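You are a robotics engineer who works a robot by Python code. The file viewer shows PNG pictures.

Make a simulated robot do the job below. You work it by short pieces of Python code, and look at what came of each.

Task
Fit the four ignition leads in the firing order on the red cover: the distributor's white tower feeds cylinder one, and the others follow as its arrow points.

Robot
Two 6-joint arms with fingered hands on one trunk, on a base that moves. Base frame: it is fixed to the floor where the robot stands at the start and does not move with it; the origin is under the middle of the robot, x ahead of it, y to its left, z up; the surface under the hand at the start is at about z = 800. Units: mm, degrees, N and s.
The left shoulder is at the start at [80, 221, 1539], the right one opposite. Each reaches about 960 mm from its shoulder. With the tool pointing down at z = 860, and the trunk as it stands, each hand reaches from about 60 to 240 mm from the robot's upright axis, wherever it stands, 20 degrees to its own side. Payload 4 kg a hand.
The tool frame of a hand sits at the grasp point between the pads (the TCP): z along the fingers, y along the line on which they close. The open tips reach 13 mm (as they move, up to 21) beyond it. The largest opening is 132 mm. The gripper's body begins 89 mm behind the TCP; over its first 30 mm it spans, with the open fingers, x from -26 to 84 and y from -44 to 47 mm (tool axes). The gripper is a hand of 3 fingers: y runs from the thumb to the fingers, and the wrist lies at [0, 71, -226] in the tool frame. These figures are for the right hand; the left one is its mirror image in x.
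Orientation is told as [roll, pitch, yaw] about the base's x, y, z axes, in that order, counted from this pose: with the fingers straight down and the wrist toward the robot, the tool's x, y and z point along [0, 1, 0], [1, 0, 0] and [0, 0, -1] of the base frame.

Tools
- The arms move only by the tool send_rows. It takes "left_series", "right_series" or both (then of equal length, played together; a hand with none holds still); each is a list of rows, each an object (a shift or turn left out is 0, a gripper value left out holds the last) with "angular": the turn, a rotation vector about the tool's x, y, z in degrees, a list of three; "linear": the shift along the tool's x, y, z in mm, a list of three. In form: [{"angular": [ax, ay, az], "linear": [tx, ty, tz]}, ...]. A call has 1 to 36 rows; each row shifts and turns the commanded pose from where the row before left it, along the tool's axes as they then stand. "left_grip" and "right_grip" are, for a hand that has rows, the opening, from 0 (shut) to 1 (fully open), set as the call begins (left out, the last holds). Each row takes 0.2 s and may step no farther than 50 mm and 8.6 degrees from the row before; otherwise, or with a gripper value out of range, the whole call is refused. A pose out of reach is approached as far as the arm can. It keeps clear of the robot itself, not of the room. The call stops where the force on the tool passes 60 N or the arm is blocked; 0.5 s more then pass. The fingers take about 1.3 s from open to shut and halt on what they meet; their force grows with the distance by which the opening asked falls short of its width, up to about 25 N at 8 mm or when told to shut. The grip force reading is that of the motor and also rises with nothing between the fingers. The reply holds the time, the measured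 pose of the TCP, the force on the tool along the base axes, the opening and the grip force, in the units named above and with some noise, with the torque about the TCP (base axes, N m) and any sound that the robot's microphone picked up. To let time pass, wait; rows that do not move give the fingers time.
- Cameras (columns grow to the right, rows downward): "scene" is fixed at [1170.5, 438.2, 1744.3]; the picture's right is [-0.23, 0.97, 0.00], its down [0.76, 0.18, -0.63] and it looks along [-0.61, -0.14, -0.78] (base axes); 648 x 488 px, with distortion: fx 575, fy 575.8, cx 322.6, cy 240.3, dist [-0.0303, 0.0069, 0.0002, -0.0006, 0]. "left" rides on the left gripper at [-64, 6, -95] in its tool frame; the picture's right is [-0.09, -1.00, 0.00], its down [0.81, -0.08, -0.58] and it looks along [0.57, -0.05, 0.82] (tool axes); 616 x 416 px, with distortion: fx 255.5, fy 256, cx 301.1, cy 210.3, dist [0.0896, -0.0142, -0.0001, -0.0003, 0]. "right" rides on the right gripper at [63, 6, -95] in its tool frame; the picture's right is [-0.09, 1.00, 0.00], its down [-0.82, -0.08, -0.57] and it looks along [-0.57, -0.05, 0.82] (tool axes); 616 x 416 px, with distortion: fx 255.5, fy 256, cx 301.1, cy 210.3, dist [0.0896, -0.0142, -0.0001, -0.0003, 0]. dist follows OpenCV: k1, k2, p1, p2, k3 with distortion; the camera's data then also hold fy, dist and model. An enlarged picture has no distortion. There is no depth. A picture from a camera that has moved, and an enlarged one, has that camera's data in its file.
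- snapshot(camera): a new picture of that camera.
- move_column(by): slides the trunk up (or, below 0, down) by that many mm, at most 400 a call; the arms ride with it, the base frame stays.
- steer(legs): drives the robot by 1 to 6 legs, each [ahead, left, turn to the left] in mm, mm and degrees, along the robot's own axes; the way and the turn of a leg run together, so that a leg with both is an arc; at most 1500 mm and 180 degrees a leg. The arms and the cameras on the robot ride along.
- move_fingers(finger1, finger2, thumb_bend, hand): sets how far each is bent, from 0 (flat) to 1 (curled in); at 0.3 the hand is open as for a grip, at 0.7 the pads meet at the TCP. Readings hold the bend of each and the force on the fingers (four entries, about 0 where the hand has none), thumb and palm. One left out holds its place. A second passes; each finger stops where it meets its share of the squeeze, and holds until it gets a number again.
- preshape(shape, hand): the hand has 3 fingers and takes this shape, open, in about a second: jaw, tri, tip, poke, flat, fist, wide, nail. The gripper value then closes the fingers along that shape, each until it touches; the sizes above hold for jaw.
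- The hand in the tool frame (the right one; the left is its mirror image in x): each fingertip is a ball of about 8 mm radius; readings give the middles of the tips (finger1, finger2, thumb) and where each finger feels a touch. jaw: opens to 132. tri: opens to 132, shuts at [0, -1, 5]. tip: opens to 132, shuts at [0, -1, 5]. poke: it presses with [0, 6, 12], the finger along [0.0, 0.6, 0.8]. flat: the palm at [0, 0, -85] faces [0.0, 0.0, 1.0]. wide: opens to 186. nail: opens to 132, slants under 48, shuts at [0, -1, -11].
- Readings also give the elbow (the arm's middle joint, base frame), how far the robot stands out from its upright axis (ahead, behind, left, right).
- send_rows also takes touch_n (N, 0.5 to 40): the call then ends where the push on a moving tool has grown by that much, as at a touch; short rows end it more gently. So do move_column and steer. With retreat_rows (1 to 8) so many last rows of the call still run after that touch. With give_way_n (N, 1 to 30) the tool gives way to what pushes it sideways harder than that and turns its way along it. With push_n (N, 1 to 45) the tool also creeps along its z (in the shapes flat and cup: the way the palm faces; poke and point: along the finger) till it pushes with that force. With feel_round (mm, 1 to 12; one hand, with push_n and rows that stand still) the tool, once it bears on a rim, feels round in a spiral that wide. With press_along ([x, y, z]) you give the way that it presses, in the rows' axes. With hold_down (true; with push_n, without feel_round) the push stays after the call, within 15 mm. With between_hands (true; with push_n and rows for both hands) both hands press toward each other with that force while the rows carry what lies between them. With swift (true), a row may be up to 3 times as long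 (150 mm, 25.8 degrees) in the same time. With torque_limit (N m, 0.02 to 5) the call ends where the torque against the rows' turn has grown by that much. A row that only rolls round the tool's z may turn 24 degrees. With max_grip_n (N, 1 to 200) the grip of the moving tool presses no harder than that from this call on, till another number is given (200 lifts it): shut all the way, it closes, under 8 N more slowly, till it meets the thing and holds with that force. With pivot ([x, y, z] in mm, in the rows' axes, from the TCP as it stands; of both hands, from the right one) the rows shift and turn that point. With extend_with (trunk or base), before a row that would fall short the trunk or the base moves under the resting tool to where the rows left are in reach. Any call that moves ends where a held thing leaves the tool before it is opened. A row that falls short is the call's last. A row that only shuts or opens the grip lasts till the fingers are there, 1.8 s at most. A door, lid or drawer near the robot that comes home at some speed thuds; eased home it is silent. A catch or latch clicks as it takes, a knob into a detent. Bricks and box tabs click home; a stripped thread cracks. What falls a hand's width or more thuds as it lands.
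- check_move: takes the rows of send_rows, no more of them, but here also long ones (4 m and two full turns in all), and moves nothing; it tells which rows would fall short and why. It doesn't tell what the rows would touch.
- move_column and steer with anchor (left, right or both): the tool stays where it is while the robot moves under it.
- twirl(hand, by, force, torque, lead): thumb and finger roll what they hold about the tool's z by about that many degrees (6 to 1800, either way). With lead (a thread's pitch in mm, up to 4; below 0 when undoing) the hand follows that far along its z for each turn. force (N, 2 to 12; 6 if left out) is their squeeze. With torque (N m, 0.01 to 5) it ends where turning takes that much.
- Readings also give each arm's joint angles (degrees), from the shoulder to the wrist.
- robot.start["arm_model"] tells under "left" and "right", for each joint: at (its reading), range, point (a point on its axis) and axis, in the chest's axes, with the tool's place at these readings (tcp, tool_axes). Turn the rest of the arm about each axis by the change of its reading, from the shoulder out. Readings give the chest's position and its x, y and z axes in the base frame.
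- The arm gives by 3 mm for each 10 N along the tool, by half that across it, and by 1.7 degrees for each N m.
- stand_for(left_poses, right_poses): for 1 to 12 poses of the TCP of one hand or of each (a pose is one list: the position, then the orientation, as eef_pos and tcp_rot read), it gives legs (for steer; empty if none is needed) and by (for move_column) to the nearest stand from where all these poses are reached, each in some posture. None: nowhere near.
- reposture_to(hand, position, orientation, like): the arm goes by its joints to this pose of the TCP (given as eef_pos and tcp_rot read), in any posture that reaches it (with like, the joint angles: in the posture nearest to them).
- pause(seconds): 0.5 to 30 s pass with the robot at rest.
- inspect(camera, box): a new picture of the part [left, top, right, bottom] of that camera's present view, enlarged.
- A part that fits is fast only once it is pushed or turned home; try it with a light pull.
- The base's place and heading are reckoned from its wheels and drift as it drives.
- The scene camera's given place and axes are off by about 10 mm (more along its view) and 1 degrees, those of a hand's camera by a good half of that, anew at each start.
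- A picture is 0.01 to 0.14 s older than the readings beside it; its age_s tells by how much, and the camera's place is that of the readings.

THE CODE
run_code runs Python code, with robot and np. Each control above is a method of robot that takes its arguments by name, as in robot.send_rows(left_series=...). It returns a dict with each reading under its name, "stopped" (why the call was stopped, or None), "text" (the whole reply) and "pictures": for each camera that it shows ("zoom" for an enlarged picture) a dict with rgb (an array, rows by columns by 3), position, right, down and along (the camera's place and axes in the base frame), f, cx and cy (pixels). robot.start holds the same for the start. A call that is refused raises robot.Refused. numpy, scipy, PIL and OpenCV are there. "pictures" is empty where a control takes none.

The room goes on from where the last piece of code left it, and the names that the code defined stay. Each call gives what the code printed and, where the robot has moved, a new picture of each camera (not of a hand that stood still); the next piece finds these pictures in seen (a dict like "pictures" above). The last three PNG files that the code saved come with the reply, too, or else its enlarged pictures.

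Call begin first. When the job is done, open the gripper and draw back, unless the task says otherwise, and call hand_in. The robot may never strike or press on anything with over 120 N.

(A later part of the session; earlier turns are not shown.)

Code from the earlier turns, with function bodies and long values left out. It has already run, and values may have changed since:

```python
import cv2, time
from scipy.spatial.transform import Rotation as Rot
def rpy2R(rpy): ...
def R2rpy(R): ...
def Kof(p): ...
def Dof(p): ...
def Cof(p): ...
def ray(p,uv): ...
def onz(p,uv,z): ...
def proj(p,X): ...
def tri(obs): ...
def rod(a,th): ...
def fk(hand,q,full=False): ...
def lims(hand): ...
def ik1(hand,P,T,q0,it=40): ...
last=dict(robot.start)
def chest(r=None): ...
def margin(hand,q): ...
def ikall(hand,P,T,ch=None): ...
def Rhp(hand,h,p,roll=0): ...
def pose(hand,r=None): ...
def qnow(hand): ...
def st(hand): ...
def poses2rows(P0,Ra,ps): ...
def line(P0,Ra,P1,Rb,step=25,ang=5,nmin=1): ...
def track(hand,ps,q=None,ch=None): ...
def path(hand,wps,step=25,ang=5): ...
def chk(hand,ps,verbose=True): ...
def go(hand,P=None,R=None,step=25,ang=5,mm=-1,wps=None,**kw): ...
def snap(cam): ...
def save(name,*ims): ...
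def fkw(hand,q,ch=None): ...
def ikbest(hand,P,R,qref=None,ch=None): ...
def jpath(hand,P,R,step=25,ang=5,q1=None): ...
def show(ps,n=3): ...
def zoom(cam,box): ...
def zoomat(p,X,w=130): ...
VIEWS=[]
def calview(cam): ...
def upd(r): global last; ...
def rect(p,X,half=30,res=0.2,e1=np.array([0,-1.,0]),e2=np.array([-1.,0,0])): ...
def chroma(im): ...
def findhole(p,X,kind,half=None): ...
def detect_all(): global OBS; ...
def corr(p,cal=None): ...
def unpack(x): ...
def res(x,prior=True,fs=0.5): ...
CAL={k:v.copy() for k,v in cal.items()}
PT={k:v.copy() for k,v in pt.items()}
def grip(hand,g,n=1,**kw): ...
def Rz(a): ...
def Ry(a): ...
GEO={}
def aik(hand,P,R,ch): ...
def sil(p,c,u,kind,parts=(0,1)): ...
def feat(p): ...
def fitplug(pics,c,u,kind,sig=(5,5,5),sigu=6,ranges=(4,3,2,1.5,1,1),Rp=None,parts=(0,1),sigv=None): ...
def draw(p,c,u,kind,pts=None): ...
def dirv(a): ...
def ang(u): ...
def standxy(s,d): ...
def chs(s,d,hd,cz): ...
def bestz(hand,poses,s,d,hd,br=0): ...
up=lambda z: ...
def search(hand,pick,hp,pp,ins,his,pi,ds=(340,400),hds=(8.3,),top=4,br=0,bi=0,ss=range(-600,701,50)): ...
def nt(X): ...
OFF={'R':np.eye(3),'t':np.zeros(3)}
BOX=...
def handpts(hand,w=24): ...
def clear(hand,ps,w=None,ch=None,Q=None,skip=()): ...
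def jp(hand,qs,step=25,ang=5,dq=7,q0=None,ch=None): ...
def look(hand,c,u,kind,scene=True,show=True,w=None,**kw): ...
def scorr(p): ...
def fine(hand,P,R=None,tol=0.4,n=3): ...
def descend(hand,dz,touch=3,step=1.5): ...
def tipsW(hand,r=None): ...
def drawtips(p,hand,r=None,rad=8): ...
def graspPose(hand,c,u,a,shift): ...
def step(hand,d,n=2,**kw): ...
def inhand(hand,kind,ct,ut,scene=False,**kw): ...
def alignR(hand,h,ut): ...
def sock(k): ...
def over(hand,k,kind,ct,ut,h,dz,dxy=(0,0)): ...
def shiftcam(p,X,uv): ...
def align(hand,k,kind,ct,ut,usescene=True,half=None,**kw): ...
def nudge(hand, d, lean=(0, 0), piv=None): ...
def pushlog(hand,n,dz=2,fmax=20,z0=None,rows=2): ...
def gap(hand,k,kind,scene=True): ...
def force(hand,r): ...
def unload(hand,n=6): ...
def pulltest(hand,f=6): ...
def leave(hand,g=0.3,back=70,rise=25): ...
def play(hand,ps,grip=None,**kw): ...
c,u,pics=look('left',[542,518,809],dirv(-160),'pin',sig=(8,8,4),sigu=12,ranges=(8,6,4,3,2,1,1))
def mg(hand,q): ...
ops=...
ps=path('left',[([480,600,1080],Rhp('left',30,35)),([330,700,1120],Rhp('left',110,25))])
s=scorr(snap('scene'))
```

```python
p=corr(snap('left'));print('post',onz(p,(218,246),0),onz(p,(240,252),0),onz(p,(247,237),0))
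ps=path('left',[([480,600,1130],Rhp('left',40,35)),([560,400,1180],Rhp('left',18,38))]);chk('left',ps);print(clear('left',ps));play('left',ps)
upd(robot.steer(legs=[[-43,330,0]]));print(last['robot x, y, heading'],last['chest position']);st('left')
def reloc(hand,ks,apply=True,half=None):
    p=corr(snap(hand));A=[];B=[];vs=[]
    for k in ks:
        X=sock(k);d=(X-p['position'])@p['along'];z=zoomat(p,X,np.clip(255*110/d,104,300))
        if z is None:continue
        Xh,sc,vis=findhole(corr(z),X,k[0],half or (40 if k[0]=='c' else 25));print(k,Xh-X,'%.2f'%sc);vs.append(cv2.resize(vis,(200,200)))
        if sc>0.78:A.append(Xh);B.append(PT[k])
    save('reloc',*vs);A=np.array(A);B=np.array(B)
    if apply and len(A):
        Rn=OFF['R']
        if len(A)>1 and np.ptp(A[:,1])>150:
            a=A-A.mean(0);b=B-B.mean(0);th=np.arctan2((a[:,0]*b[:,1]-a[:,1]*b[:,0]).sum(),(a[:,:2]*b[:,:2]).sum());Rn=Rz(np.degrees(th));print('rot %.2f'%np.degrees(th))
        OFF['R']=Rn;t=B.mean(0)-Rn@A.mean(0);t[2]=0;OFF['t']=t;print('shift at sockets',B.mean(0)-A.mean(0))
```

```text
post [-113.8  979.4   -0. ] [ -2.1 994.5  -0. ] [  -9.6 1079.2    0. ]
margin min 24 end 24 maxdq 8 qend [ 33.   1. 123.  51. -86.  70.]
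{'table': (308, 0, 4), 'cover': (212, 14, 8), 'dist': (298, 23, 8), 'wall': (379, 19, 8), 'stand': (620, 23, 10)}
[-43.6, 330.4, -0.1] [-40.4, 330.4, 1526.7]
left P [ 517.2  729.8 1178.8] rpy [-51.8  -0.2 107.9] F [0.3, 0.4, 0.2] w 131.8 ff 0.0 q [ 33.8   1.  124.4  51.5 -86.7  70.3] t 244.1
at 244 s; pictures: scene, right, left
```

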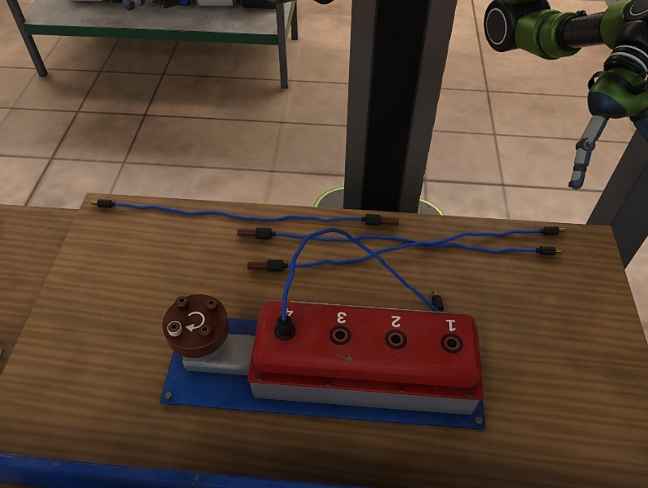

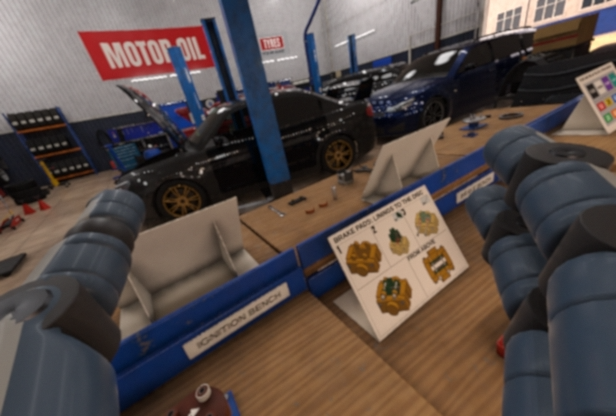

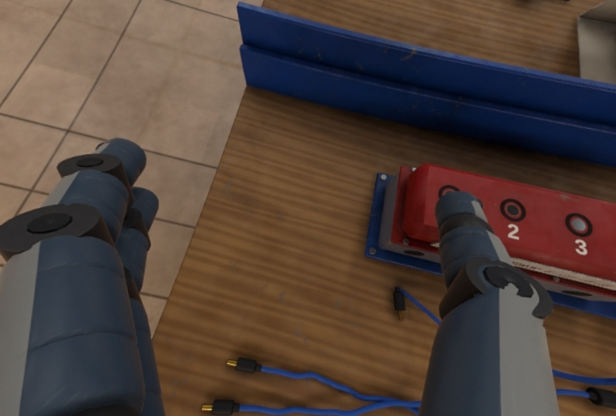

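```python
BOX['post']=([20,970,0],[165,1100,3000])
QPARK=[55,-5,125,75,-45,30]
ps=jp('right',[QPARK]);print(clear('right',ps));play('right',ps);st('right')
ps=path('left',[([580,470,1120],Rhp('left',-5,30))]);chk('left',ps);print(clear('left',ps));play('left',ps);upd(robot.pause(seconds=0.5))
reloc('left',['c1','c2','c3','t1','t2','t3','t4'])
ch=chest();print(qnow('left'))
qm=aik('left',[530,200,1120],Rhp('left',85,65),ch)[1];print(qm,aik('left',[526,186,880],Rhp('left',102,96),ch)[1],aik('left',[526,186,816],Rhp('left',102,96),ch)[1])
ps=jp('left',[qm]);show(ps);print(clear('left',ps),len(ps))
```

```text
{'table': (410, 9, 16), 'cover': (490, 0, 10), 'dist': (444, 0, 8), 'wall': (577, 0, 8), 'stand': (343, 7, 8), 'post': (762, 0, 16)}
right P [ 408.9 -284.7 1332. ] rpy [  99.3    6.2 -140.7] F [0.2, 0.5, -1.1] w 131.5 ff 0.1 q [ 55.7  -5.  125.3  75.  -45.6  30.5] t 246.8
margin min 23 end 35 maxdq 3 qend [  1.  -2. 112.  52. -65.  58.]
{'table': (305, 10, 4), 'cover': (171, 10, 4), 'dist': (303, 10, 8), 'wall': (320, 10, 0), 'stand': (682, 10, 8), 'post': (325, 0, 17)}
c1 [-1.5  1.1  0. ] 0.95
c2 [-2.1  1.1  0. ] 0.94
c3 [-2.1  1.1  0. ] 0.93
t1 [-2.3  1.5  0. ] 0.97
t2 [-1.9  1.3  0. ] 0.97
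t3 [-2.1  1.5  0. ] 0.97
t4 [16.9 11.3  0. ] 0.41
rot 0.04
shift at sockets [ 2.  -1.3  0. ]
[  1.4  -2.8 113.3  51.6 -65.2  57.7]
Traceback (most recent call last):
  File "code52", line 8, in <module>
    qm=aik('left',[530,200,1120],Rhp('left',85,65),ch)[1];print(qm,aik('left',[526,186,880],Rhp('left',102,96),ch)[1],aik('left',[526,186,816],Rhp('left',102,96),ch)[1])
                                                                                                                      ~~~~~~~~~~~~~~~~~~~~~~~~~~~~~~~~~~~~~~~~~~~~~~~^^^
IndexError: list index out of range
at 251 s; pictures: scene, right, left, reloc.png
```

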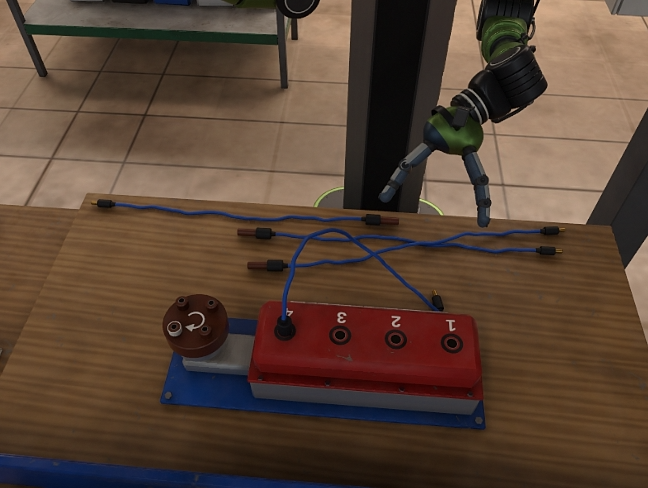

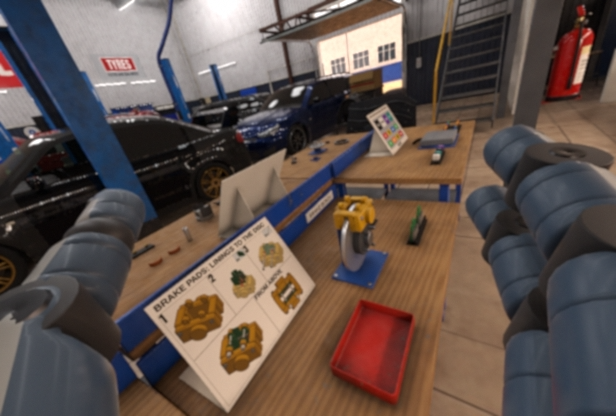

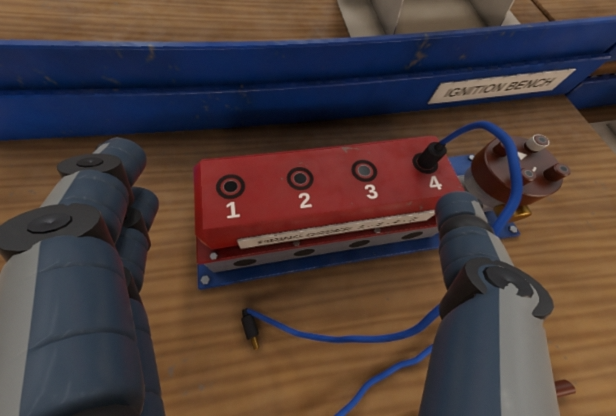

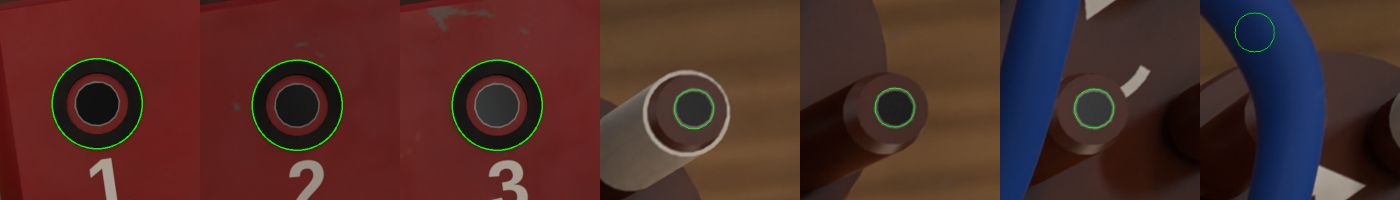

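```python
def chz(cz): c,C=chest();return np.array([c[0],c[1],cz]),C
def tab(hand,poses,br,czs=range(1300,1590,40)):
    for cz in czs:
        o=[]
        for P,h,p in poses:
            q=aik(hand,P,Rhp(hand,h,p),chz(cz));o.append('%s(%d)'%(q[br].round().astype(int).tolist(),mg(hand,q[br])) if q else '-')
        print(cz,*o)
tab('left',[([526,186,816],102,96),([526,186,880],102,96),([450,138,816],100,96)],1)
tab('left',[(PT['c2']+up(20),8,6),(PT['c2']+up(20),-8,6),(PT['c1']+up(20),8,6)],0)
qm=aik('left',[530,200,1120],Rhp('left',85,65),ch)[1];print(qm)
ps=jp('left',[qm]);show(ps);print(clear('left',ps),len(ps))
```

```text
1300 [-40, 28, 78, 152, 76, 54](12) [-40, 30, 85, 152, 84, 50](11) [-49, 24, 83, 149, 81, 59](15)
1340 [-40, 27, 72, 151, 71, 57](13) [-40, 28, 81, 152, 79, 52](12) [-49, 23, 78, 148, 76, 63](16)
1380 [-40, 27, 65, 149, 65, 61](14) [-40, 27, 76, 151, 74, 55](12) [-49, 23, 72, 147, 70, 66](17)
1420 [-40, 28, 57, 147, 58, 65](16) [-40, 27, 70, 150, 68, 59](13) [-49, 24, 64, 145, 65, 70](18)
1460 [-40, 30, 46, 144, 51, 71](20) [-40, 27, 62, 149, 62, 63](15) [-49, 25, 54, 143, 58, 76](21)
1500 [-40, 37, 27, 136, 42, 82](6) [-40, 29, 53, 146, 56, 67](18) [-49, 29, 41, 138, 51, 83](20)
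1540 - [-40, 32, 40, 142, 48, 75](19) -
1580 - - -
1300 [-8, 11, 92, 56, -30, 39](24) [0, 13, 89, 74, -51, 23](37) [4, 8, 95, 66, -40, 31](32)
1340 [-8, 10, 86, 67, -27, 27](21) [0, 13, 82, 80, -49, 15](36) [4, 8, 89, 74, -38, 21](31)
1380 [-8, 11, 79, 81, -25, 12](19) [0, 13, 75, 85, -49, 6](37) [4, 8, 82, 82, -36, 10](31)
1420 [-8, 12, 70, 97, -25, -5](19) [0, 15, 66, 92, -48, -4](38) [4, 9, 74, 92, -36, -2](30)
1460 [-8, 14, 60, 113, -27, -23](21) [0, 17, 55, 99, -49, -15](35) [4, 11, 64, 102, -37, -15](31)
1500 [-8, 19, 46, 127, -31, -40](26) [0, 22, 40, 108, -52, -28](20) [4, 15, 51, 113, -40, -28](31)
1540 [-8, 30, 17, 143, -44, -60](-2) - [4, 22, 32, 125, -46, -44](11)
1580 - - -
[-46.1  39.   68.  137.9  86.7  26.8]
[[ 597.  458. 1137.    9.   -1.   -4.]
 [ 643.  425. 1191.   10.   -1.   -3.]
 [ 680.  404. 1237.   10.   -0.   -1.]
 [ 708.  391. 1260.   10.    1.   -1.]
 [ 724.  376. 1256.    9.    2.   -2.]
 [ 722.  352. 1227.    9.    3.   -4.]
 [ 698.  316. 1187.    7.    4.   -6.]
 [ 652.  273. 1151.    5.    4.   -8.]
 [ 590.  231. 1127.    2.    4.   -9.]
 [ 532.  201. 1120.    0.    4.   -9.]
 [ 532.  201. 1120.    0.    4.   -9.]]
{'table': (299, 24, 4), 'cover': (180, 20, 4), 'dist': (186, 27, 8), 'wall': (282, 14, 4), 'stand': (450, 27, 14), 'post': (368, 0, 16)} 28
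at 251 s; pictures: none, as the robot has not moved
```

```python
play('left',ps,grip=0.38);st('left')
upd(robot.move_column(by=-85))
ps=path('left',[([520,186,950],Rhp('left',100,88)),([524,187,875],Rhp('left',102,96))]);chk('left',ps);print(clear('left',ps));play('left',ps);upd(robot.pause(seconds=0.5));st('left')
c,u,pics=look('left',[524,187,808],dirv(-78),'boot',sig=(5,5,2),ranges=(6,4,3,2,1,1),sigv=2);print(c,ang(u))
```

```text
left P [ 531.   200.7 1121.8] rpy [-24.9   0.5 174.9] F [-1.1, -1.0, -0.4] w 50.3 ff 0.1 q [-46.6  38.6  69.5 137.6  87.5  26.5] t 257.2
margin min 14 end 14 maxdq 4 qend [-40.  27.  66. 150.  65.  61.]
{'table': (66, 9, 0), 'cover': (97, 9, 10), 'dist': (99, 9, 10), 'wall': (345, 9, 10), 'stand': (431, 0, 14), 'post': (521, 9, 16)}
left P [523.6 187.7 875.4] rpy [   5.6   -0.2 -167.7] F [-0.3, 0.3, -0.2] w 50.3 ff 0.1 q [-40.7  26.3  66.6 149.2  66.   61.3] t 262.0
[524.3 186.6 806.4] (np.float64(-77.05888459846136), np.float64(0.27822430378977514))
at 262 s; pictures: scene, right, left, look.png
```

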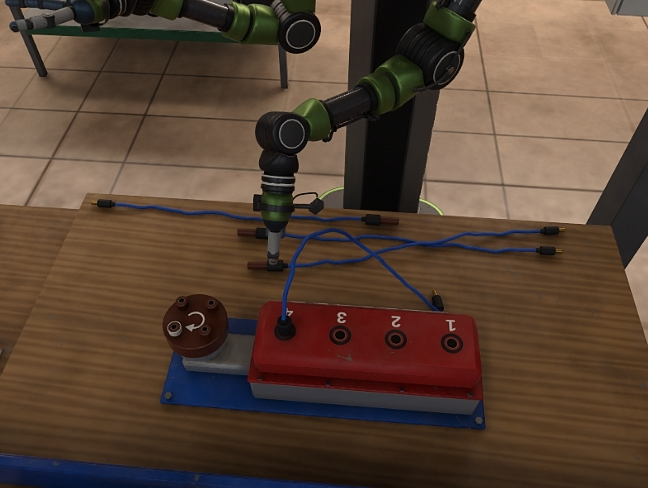

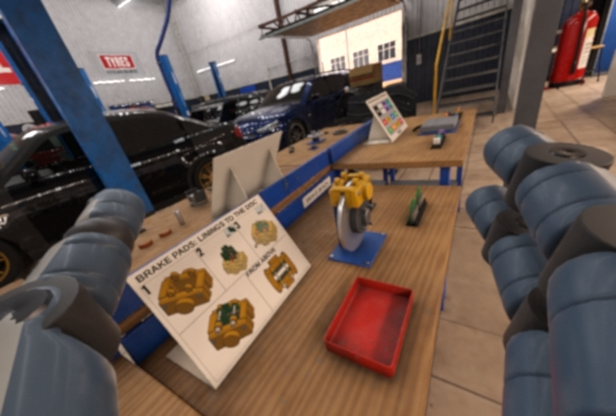

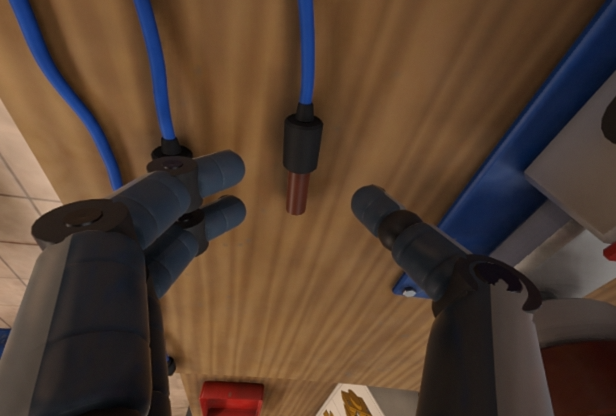

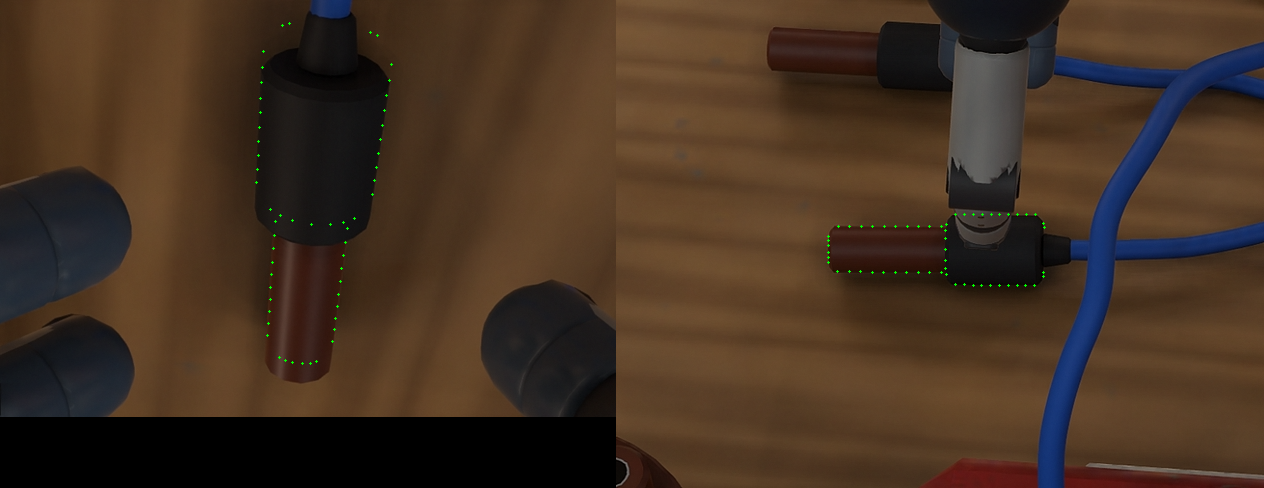

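```python
ZAX={'boot':810.,'pin':807.}
def approach(hand,c,u,kind,a,shift,g):
    c=np.array([c[0],c[1],ZAX[kind]])
    c,u,pics=look(hand,c,u,kind,scene=False,sig=(6,6,1.5),ranges=(6,4,3,2,1,1),sigv=1.5);print('far',c,ang(u))
    G,R=graspPose(hand,c,u,a,shift);G[2]=817
    go(hand,G+up(22),R,grip=g,step=12);upd(robot.pause(seconds=0.5))
    c,u,pics=look(hand,c,u,kind,scene=False,sig=(6,6,1.5),ranges=(4,3,2,1,1),sigv=1.5);print('near',c,ang(u))
    G,R=graspPose(hand,c,u,a,shift);G[2]=817
    go(hand,G+up(6),R,step=6)
    descend(hand,16,touch=3,step=1.2);r=step(hand,[0,0,0],2);st(hand);print(force(hand,r),last[hand+'_finger forces'],last.get(hand+'_touch'))
    c,u,pics=look(hand,c,u,kind,scene=False,sig=(5,5,3),sigv=1.5);P,R=pose(hand);print('plug',c,'in tool',R.T@(c-P),R.T@u*57.3)
    return c,u
c,u=approach('left',c,u,'boot',6,2.5,0.29)
```

```text
far [525.  183.2 808.9] (np.float64(-77.13905808424477), np.float64(0.6718160794424041))
near [525.7 180.6 808.6] (np.float64(-77.24944403048225), np.float64(1.2148311151501607))
STOPPED: stopped in row 8 (left hand): the force on the tool changed by as much as was asked; the commanded pose now lies on the row's line, as far along as the tool got
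  >> stopped in row 8 (left hand): the force on the tool changed by as much as was asked; the commanded pose now lies on the row's line, as far along as the tool got
left P [526.1 183.7 815.1] rpy [   6.2    0.  -167.4] F [0.0, -0.5, 0.6] w 37.9 ff 0.0 q [-40.8  28.8  52.6 145.5  56.1  69.2] t 267.5
[-0.1 -0.3  0.1] [0.1, 0.0, 0.0, 0.1, 0.0, 0.0] [[-16.2, 26.9, 14.8], None, None]
plug [525.9 181.3 809.2] in tool [1.6 0.7 6.1] [57.1 -0.3  4.8]
at 268 s; pictures: scene, left, look.png
```

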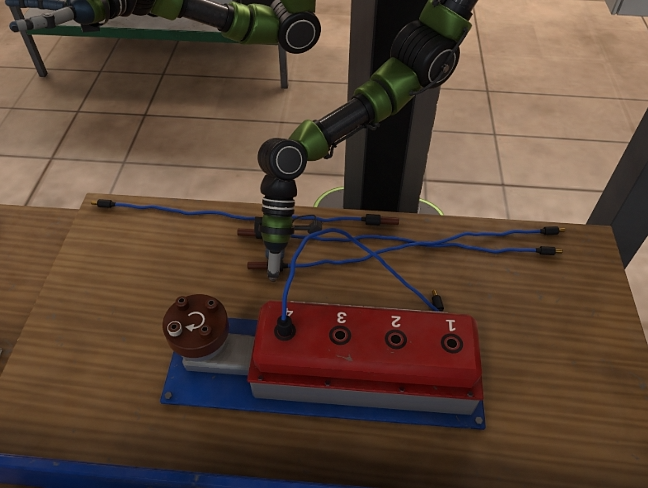

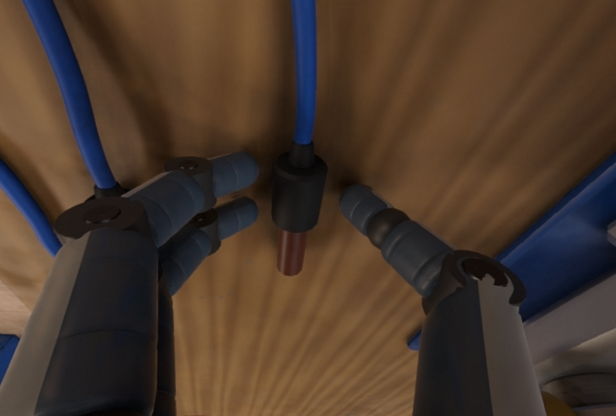

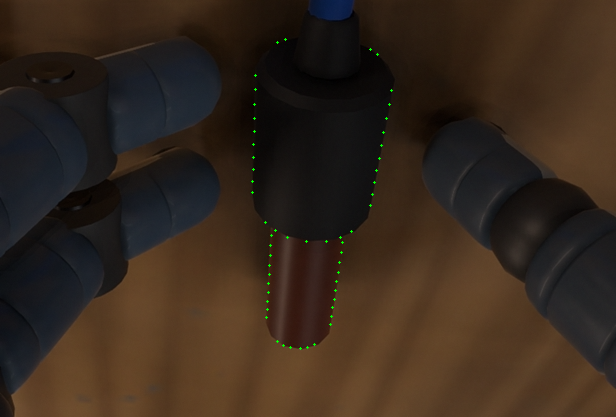

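```python
def closelift(hand,kind,h=40,**kw):
    grip(hand,0.0,1,**kw);grip(hand,0.0,3);print(last[hand+'_grip_width'],last[hand+'_finger forces'],last.get(hand+'_touch'),last[hand+'_force'])
    P,R=pose(hand);play(hand,line(P,R,P+up(h),R,5));st(hand);print(last[hand+'_fingertips'],last[hand+'_finger forces'],last.get(hand+'_touch'))
closelift('left','boot')
ct,ut,pics=inhand('left','boot',np.array([2,0,5.]),np.array([1,0,0.1]),sig=(4,4,4),sigu=8,ranges=(5,4,3,2,1,1))
ps=path('left',[([505,190,930],Rhp('left',100,80)),([490,230,1020],Rhp('left',88,50))]);chk('left',ps);print(clear('left',ps));play('left',ps);st('left')
ch=chest()
q1=aik('left',[505,330,1060],Rhp('left',62,18),ch)[1];q2=aik('left',[600,450,1060],Rhp('left',0,6),ch)[0];print(q1,q2)
qs=np.array([-28,-14,108,98,0,-8.])
ps=jp('left',[q1,qs,q2]);show(ps,2);print(clear('left',ps),len(ps))
```

```text
19.1 [12.0, 12.7, 0.0, 0.0, 24.7, 0.1] [[-11.5, 12.0, 4.6], [11.1, 11.4, 5.0], [-0.1, -11.3, 3.5]] [0.3, 0.1, 0.0]
STOPPED: stopped in row 7 (left hand): the held thing left the tool; the commanded pose is now the measured one
  >> stopped in row 7 (left hand): the held thing left the tool; the commanded pose is now the measured one
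left P [525.7 183.3 841.1] rpy [   6.1    0.  -167.4] F [-0.4, 0.5, -0.2] w 0.0 ff 2.8 q [-40.8  27.5  58.8 147.2  60.3  65.9] t 271.6
[[-11.7, 7.8, 4.9], [11.9, 6.0, 6.1], [-1.0, -8.7, 3.7]] [0.0, 0.0, 0.0, 0.0, 0.0, 0.1] [[-11.5, 12.0, 4.6], [11.1, 11.4, 5.0], [-0.1, -11.3, 3.5]]
inhand [ 1.6 -2.8  0.4] tilt z,y [1.2 4.5]
margin min 17 end 22 maxdq 6 qend [-50.  37.  65. 126.  93.  26.]
{'table': (55, 0, 0), 'cover': (111, 0, 10), 'dist': (109, 0, 10), 'wall': (359, 0, 10), 'stand': (426, 10, 15), 'post': (534, 0, 16)}
left P [ 490.8  231.5 1020.1] rpy [-39.9   0.3 178.4] F [0.4, -0.8, -0.4] w 0.0 ff 25.2 q [-50.7  36.2  65.6 125.6  94.1  26.3] t 274.3
[-50.3  16.4  86.1 107.9  75.   -5.2] [ -4.5  -6.  105.5  70.2 -38.1  25.3]
[[ 497.  246. 1019.    1.    7.   -7.]
 [ 503.  273. 1024.    2.    7.   -6.]
 [ 507.  297. 1034.    3.    8.   -5.]
 [ 507.  319. 1049.    4.    8.   -4.]
 [ 506.  331. 1060.    5.    8.   -3.]
 [ 536.  354. 1058.    6.    8.   -2.]
 [ 553.  371. 1059.    7.    7.   -2.]
 [ 559.  383. 1062.    8.    6.   -1.]
 [ 552.  389. 1066.    9.    4.   -0.]
 [ 534.  390. 1069.   10.    3.    0.]
 [ 542.  394. 1079.   10.    2.    1.]
 [ 573.  411. 1083.   10.    1.    0.]
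 [ 597.  442. 1066.   10.    0.   -1.]
 [ 600.  450. 1061.   10.   -0.   -1.]]
{'table': (200, 19, 15), 'cover': (113, 25, 4), 'dist': (178, 0, 10), 'wall': (295, 25, 4), 'stand': (437, 0, 15), 'post': (331, 19, 16)} 26
at 274 s; pictures: scene, left, look.png
```

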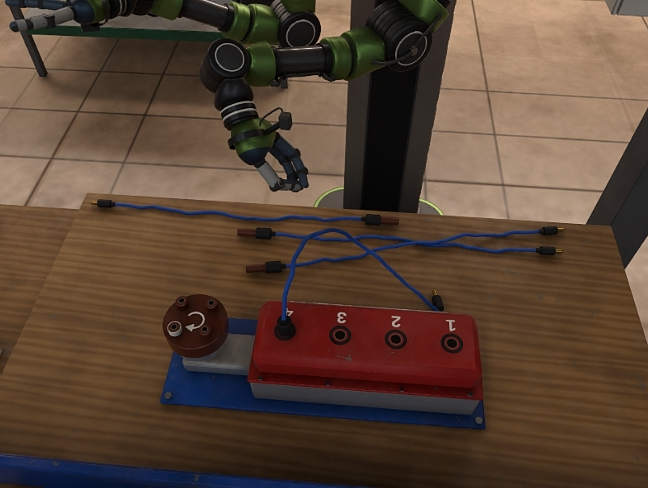

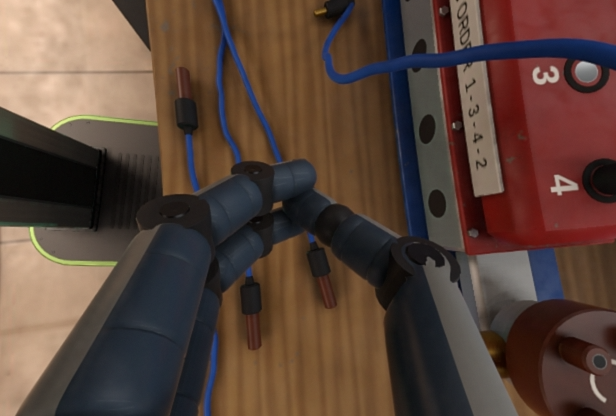

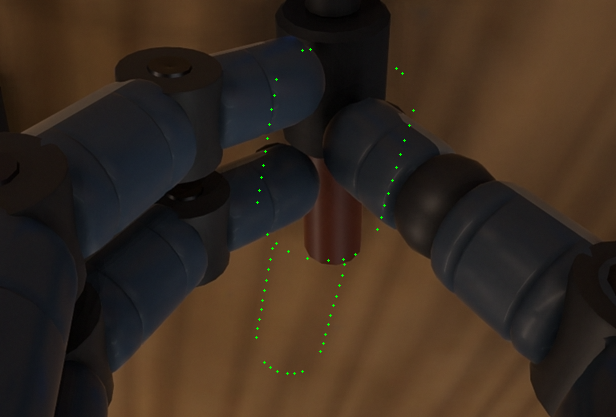

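```python
grip('left',0.4,1)
upd(robot.preshape(shape='nail',hand='left'));ims=[]
for g in(0.36,0.26,0.17,0.12):
    grip('left',g,2);print(g,last['left_grip_width'],last['left_fingertips'],last['left_bend'])
    if g in(0.26,0.17,0.12):
        s=scorr(snap('scene'));P,R=pose('left');p=corr(snap('left'))
        ims.append(np.vstack([drawtips(scorr(zoomat(s,P,108)),'left')[:,:616],drawtips(corr(zoomat(p,P,260)),'left')]))
save('z',*ims)
```

```text
0.36 47.0 [[-11.4, 31.4, -10.7], [11.6, 31.2, -10.5], [0.7, -33.1, -12.4]] [0.59, 0.59, 0.48]
0.26 34.7 [[-11.9, 25.4, -11.7], [12.2, 24.4, -11.1], [0.3, -26.0, -12.2]] [0.64, 0.64, 0.48]
0.17 21.5 [[-12.7, 19.1, -11.6], [12.2, 18.8, -11.8], [0.2, -19.3, -11.9]] [0.69, 0.69, 0.48]
0.12 16.0 [[-12.1, 14.4, -10.5], [12.4, 16.3, -10.6], [0.2, -16.5, -12.4]] [0.71, 0.71, 0.51]
at 283 s; pictures: scene, left, z.png
```

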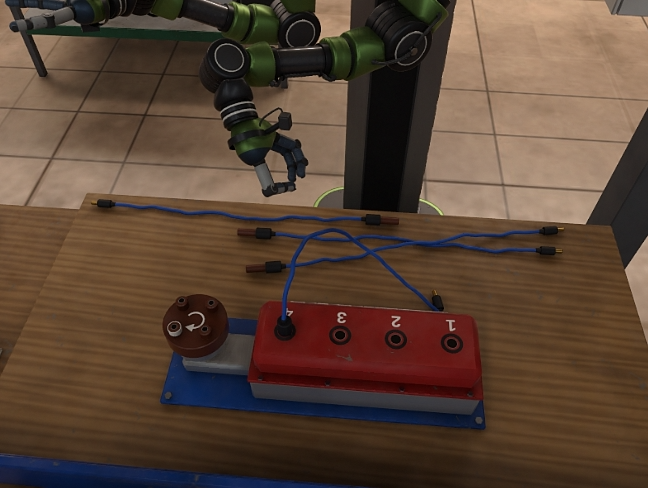

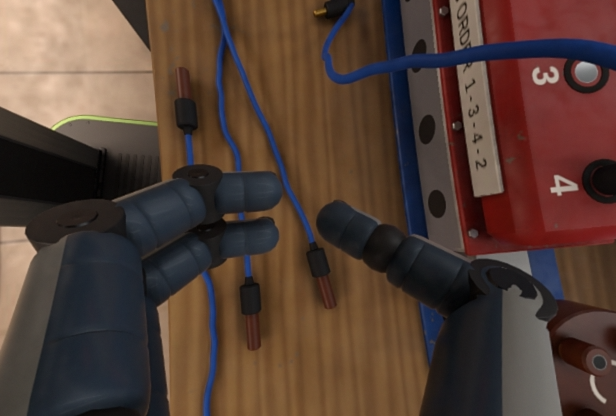

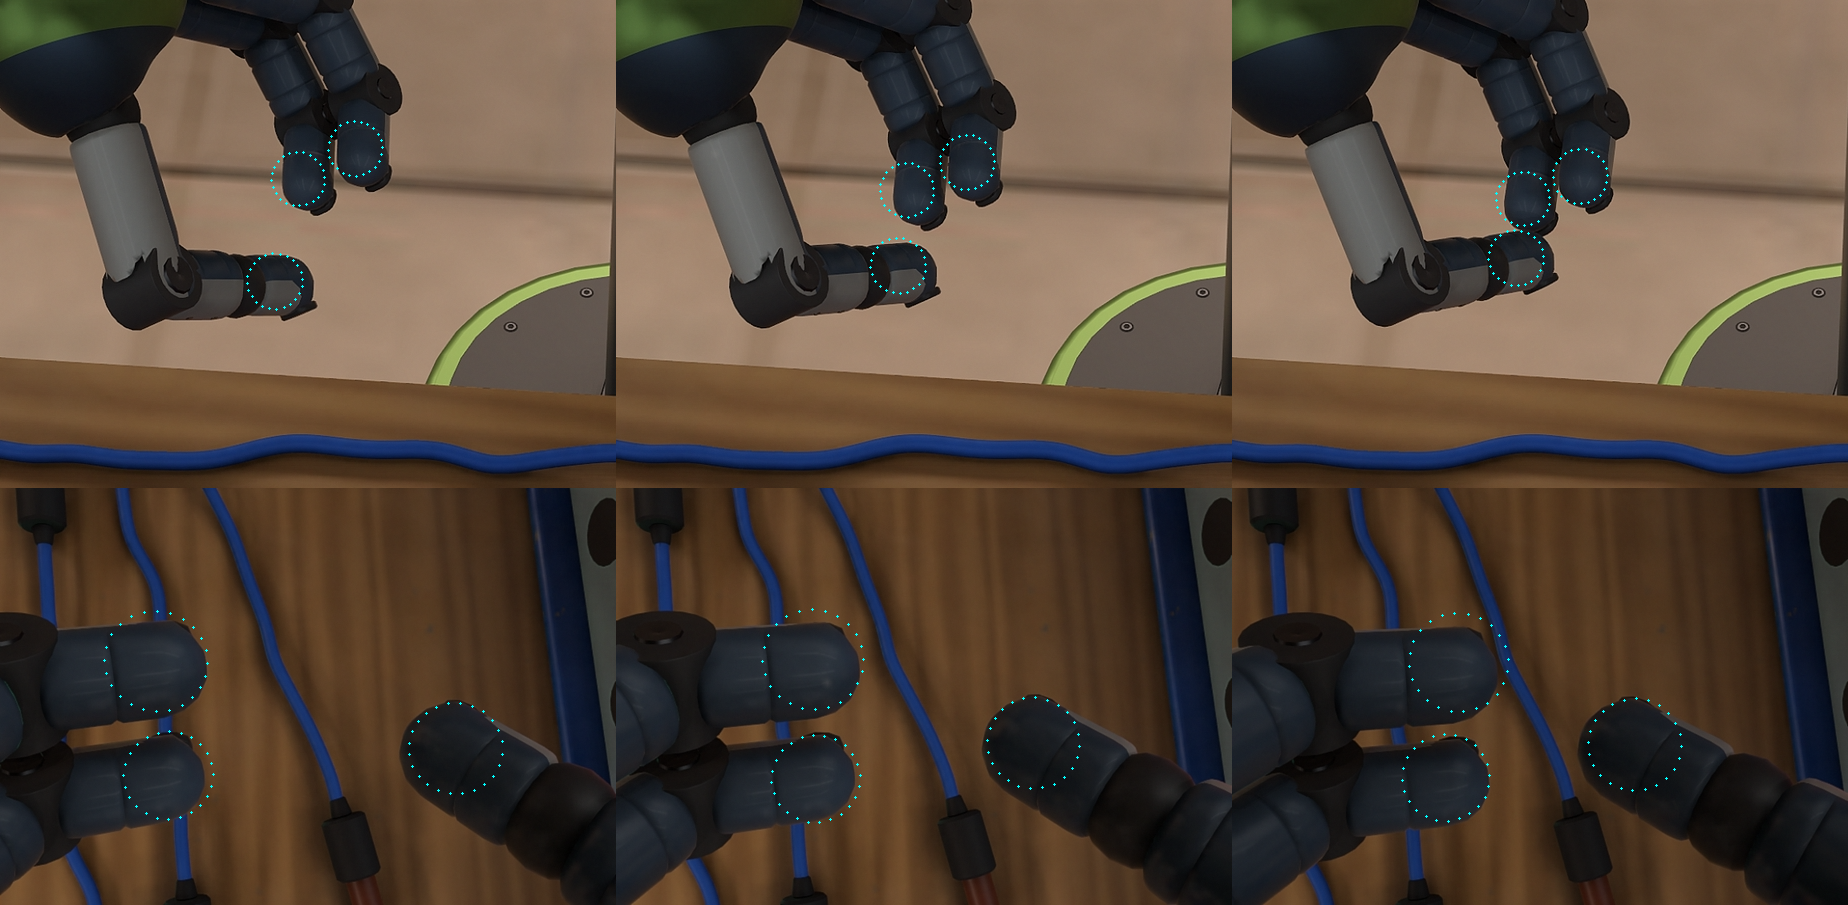

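```python
upd(robot.preshape(shape='jaw',hand='left'))
ps=path('left',[([510,190,930],Rhp('left',100,85)),([526,181,875],Rhp('left',100,94))]);chk('left',ps);print(clear('left',ps));play('left',ps,grip=0.38);upd(robot.pause(seconds=0.5))
c,u=approach('left',[528,181,810],dirv(-79),'boot',4,1.5,0.29)
```

```text
margin min 15 end 15 maxdq 5 qend [-41.  29.  63. 149.  65.  59.]
{'table': (67, 10, 0), 'cover': (78, 10, 10), 'dist': (78, 10, 10), 'wall': (326, 10, 10), 'stand': (428, 0, 15), 'post': (531, 10, 16)}
far [529.6 180.9 809.5] (np.float64(-71.34051126975002), np.float64(0.7190127263998769))
near [530.5 179.9 808.1] (np.float64(-71.33672445494442), np.float64(0.8779205782596287))
STOPPED: stopped in row 11 (left hand): the force on the tool changed by as much as was asked; the commanded pose now lies on the row's line, as far along as the tool got
  >> stopped in row 11 (left hand): the force on the tool changed by as much as was asked; the commanded pose now lies on the row's line, as far along as the tool got
left P [529.2 181.1 816.5] rpy [   3.9    0.  -161. ] F [0.0, -0.6, 0.7] w 37.9 ff 0.1 q [-41.9  32.6  46.2 141.8  59.9  76.6] t 292.9
[ 0.1 -0.1  0.3] [0.2, 0.0, 0.1, 0.0, 0.1, 0.1] [[-15.9, 26.8, 15.5], None, None]
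plug [530.7 180.  808.6] in tool [ 1.  -1.1  8. ] [57.2  0.2  2.6]
at 293 s; pictures: scene, left, look.png
```

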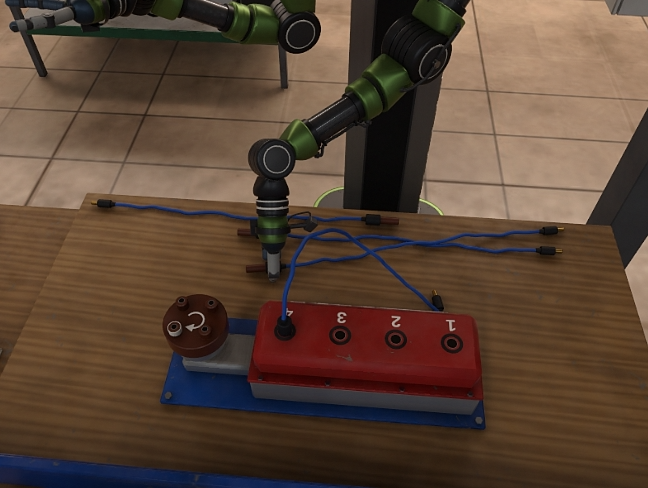

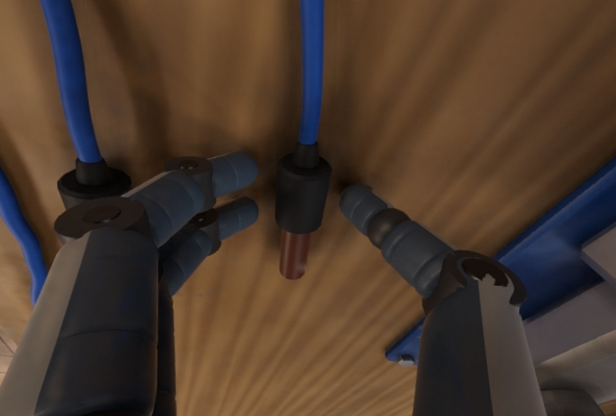

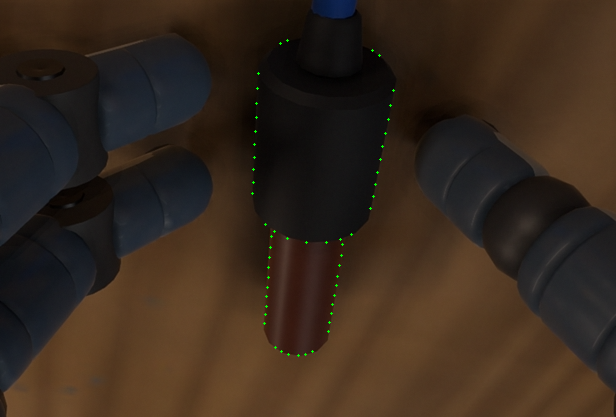

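```python
def press(hand,f=4,n=8,dz=1.0):
    for i in range(n):
        r=step(hand,[0,0,-dz],3)
        if force(hand,r)[2]>f:break
    print('press',force(hand,r),last[hand+'_eef_pos'],last[hand+'_finger forces'])
P,R=pose('left');step('left',R@np.array([0,-0.8,0]),1)
press('left',4)
ct,ut,pics=inhand('left','boot',np.array([1,0,6.]),np.array([1,0,0.05]),sig=(4,4,4),sigu=4)
def tinfo(hand): print(' w',last[hand+'_grip_width'],'tips',last[hand+'_fingertips'],'touch',last.get(hand+'_touch'),'ff',np.array(last[hand+'_finger forces'])[[0,1,4]],'F',last[hand+'_force'])
grip('left',0.0,1,max_grip_n=12);grip('left',0.0,3);tinfo('left')
ct,ut,pics=inhand('left','boot',ct,ut,sig=(4,4,4),sigu=4)
step('left',[0,0,4],1);step('left',[0,0,4],3);tinfo('left')
ct,ut,pics=inhand('left','boot',ct,ut,sig=(4,4,4),sigu=4)
upd(robot.pause(seconds=3));tinfo('left')
ct,ut,pics=inhand('left','boot',ct,ut,sig=(4,4,4),sigu=4)
```

```text
press [-1.4  0.6  4.9] [530.3, 181.8, 814.4] [4.6, 0.0, 0.0, 0.1, 0.0, 0.0]
inhand [2.5 0.3 5.7] tilt z,y [2.5 0.1]
 w 20.0 tips [[-12.3, 17.1, 4.4], [12.1, 17.1, 4.8], [-0.6, -19.1, 4.1]] touch [[-15.3, 14.2, 11.9], [11.5, 11.0, 5.3], [-0.2, -12.3, 3.9]] ff [8.7 2.1 4.5] F [-2.1, -1.6, 6.0]
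inhand [ 1.9 -0.7  6.6] tilt z,y [2.3 0.9]
 w 20.0 tips [[-11.5, 16.6, 5.3], [12.1, 17.1, 4.8], [-0.4, -17.1, 4.0]] touch [[-11.2, 10.9, 5.3], [12.3, 10.8, 4.7], [0.3, -10.9, 4.0]] ff [ 5.8  5.4 11.2] F [-0.5, -0.4, -0.2]
inhand [ 2.  -1.5  5.4] tilt z,y [3.  0.3]
 w 19.4 tips [[-11.5, 16.6, 5.3], [12.2, 16.4, 4.8], [0.5, -18.0, 4.5]] touch [[-11.5, 9.7, 5.5], [11.6, 10.1, 3.7], [0.0, -11.9, 3.4]] ff [ 5.3  5.3 10.5] F [-0.6, 0.9, -0.7]
inhand [ 1.9 -2.1  5.5] tilt z,y [2.8 0.3]
at 303 s; pictures: scene, left, look.png
```

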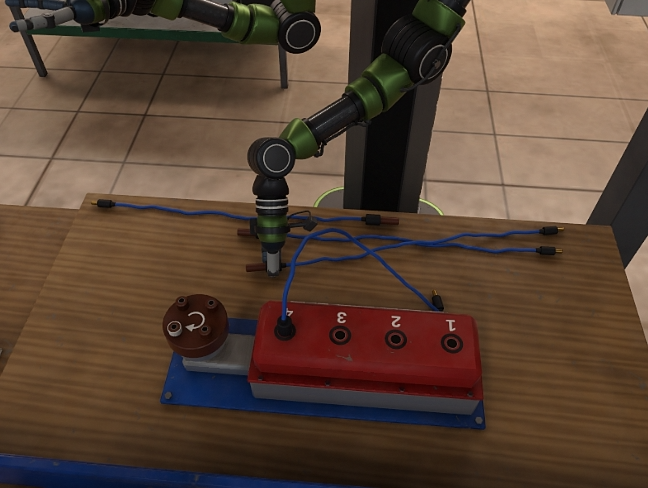

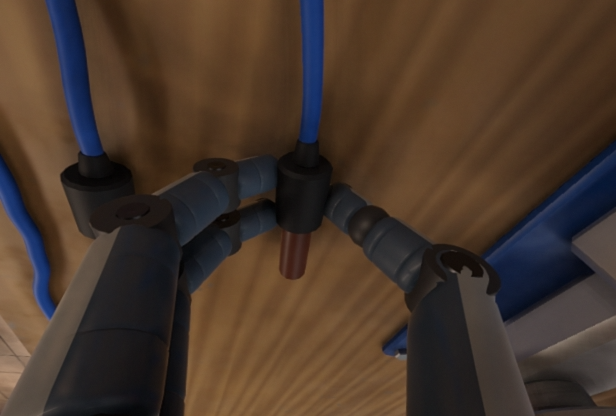

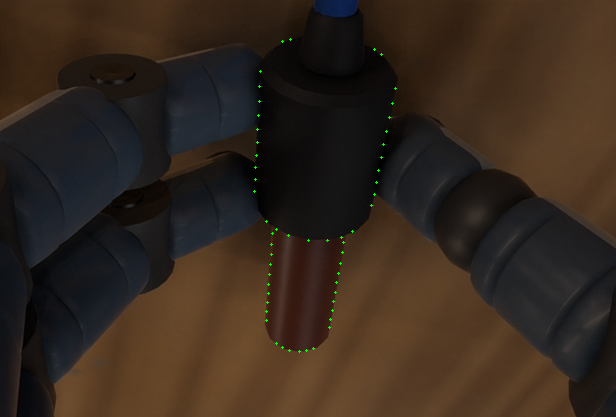

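```python
def held(hand):
    if last[hand+'_grip_width']<10: raise Exception('lost it')
P,R=pose('left');play('left',line(P,R,P+up(30),R,5));tinfo('left');held('left')
ct,ut,pics=inhand('left','boot',ct,ut,sig=(4,4,4),sigu=4)
ps=path('left',[([505,190,930],Rhp('left',100,80))],step=12,ang=3);play('left',ps);tinfo('left');held('left')
ct,ut,pics=inhand('left','boot',ct,ut,sig=(4,4,4),sigu=4)
ps=path('left',[([490,230,1020],Rhp('left',88,50))],step=15,ang=4);play('left',ps);tinfo('left');held('left')
ct,ut,pics=inhand('left','boot',ct,ut,sig=(4,4,4),sigu=4)
```

```text
w 19.4 tips [[-11.5, 16.6, 5.3], [12.2, 16.4, 4.8], [0.5, -18.0, 4.5]] touch [[-11.1, 11.1, 4.2], [12.3, 9.9, 4.4], [-0.6, -12.7, 4.7]] ff [ 5.2  5.4 10.4] F [-0.3, -0.4, -0.5]
inhand [ 0.5 -0.4  6.9] tilt z,y [2.2 0.4]
 w 19.7 tips [[-11.5, 16.6, 5.3], [12.2, 16.0, 4.7], [0.5, -18.0, 4.5]] touch [[-12.1, 10.8, 3.9], [11.9, 9.7, 3.2], [-0.4, -11.4, 4.9]] ff [ 4.6  6.1 10.6] F [0.4, 0.2, 0.4]
inhand [ 0.6 -0.6  7.1] tilt z,y [ 0.7 -0.1]
 w 19.7 tips [[-11.5, 16.6, 5.3], [12.2, 16.0, 4.7], [0.5, -18.0, 4.5]] touch [[-12.6, 10.1, 5.2], [10.0, 10.4, 4.5], [-0.2, -12.1, 4.2]] ff [ 4.6  6.3 10.7] F [0.3, 0.4, -0.2]
inhand [ 0.1 -2.9  5.9] tilt z,y [-0.9 -0.8]
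at 310 s; pictures: scene, left, look.png
```

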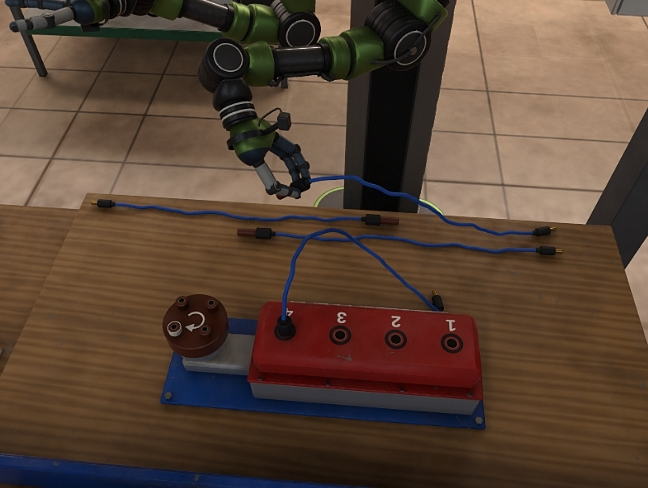

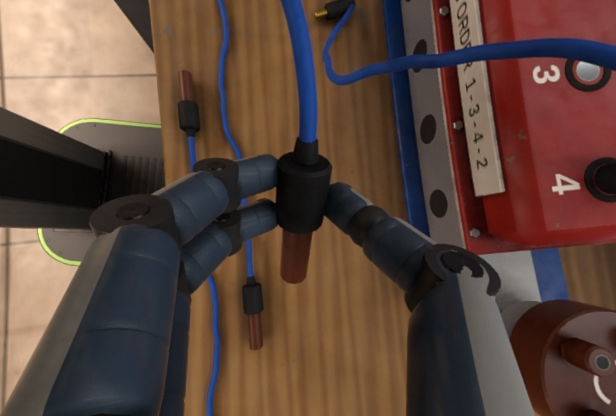

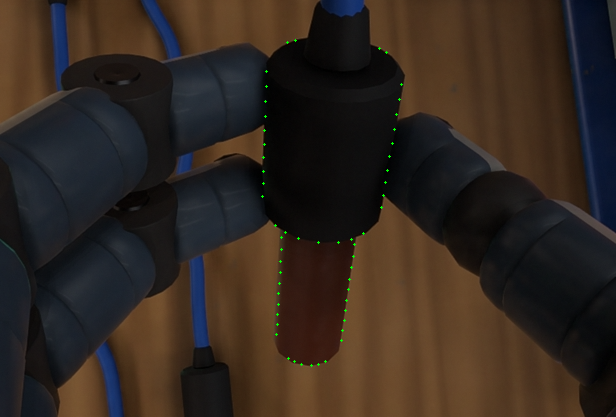

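```python
CT={}
for h in('left','right'):
    A=[];Rs=[]
    for p,z in VIEWS:
        if p['cam']==h:
            P,R=pose(h,p['r']);A.append(R.T@(p['position']-P));Rs.append(R.T@Cof(p))
    CT[h]=(np.mean(A,0),Rot.from_matrix(Rs).mean().as_matrix());print(h,CT[h][0],np.std(A,0))
def corr(p,cal=None):
    c=(cal or CAL)[p['cam']];C=Cof(p);q=dict(p);pos=np.array(p['position']);q.pop('_f',None)
    if p['cam'] in CT:
        P,R=pose(p['cam'],p['r']);pos=P+R@CT[p['cam']][0];C=R@CT[p['cam']][1]
    q['position']=pos+C@c[:3];C2=C@Rot.from_rotvec(np.radians(c[3:6])).as_matrix()
    q['right'],q['down'],q['along']=C2.T
    q['f']=p['f']*(1+c[6]/100);q['fy']=p.get('fy',p['f'])*(1+c[6]/100);q['raw']=p
    return q
ct,ut,pics=inhand('left','boot',ct,ut,sig=(4,4,4),sigu=4)
ch=chest()
q1=aik('left',[505,330,1060],Rhp('left',62,18),ch)[1];q2=aik('left',[600,450,1060],Rhp('left',0,2),ch)[0]
ps=jp('left',[q1,qs,q2],step=18,ang=4);print(clear('left',ps),len(ps));play('left',ps);st('left');tinfo('left');held('left')
ct,ut,pics=inhand('left','boot',ct,ut,sig=(4,4,4),sigu=6)
```

```text
left [-64.1   4.7 -94.4] [0.8 1.1 0.9]
right [ 62.7   5.4 -93.3] [1.  0.8 1.1]
inhand [-1.1 -1.5  7.9] tilt z,y [-0.9 -0.8]
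{'table': (200, 23, 15), 'cover': (113, 30, 4), 'dist': (174, 0, 10), 'wall': (293, 30, 4), 'stand': (434, 0, 15), 'post': (332, 24, 16)} 31
  >> left hand out of reach, approached as far as the arm can: row 26 (row 26: the arm can't take that pose from this posture; short by 18.0 mm and 3.0 degrees)
Traceback (most recent call last):
  File "code61", line 20, in <module>
    ps=jp('left',[q1,qs,q2],step=18,ang=4);print(clear('left',ps),len(ps));play('left',ps);st('left');tinfo('left');held('left')
                                                                           ~~~~^^^^^^^^^^^
  File "code48", line 10, in play
    if 'out of reach' in r['text']: raise Exception('fell short')
                                    ^^^^^^^^^^^^^^^^^^^^^^^^^^^^^
Exception: fell short
at 315 s; pictures: scene, left, look.png
```

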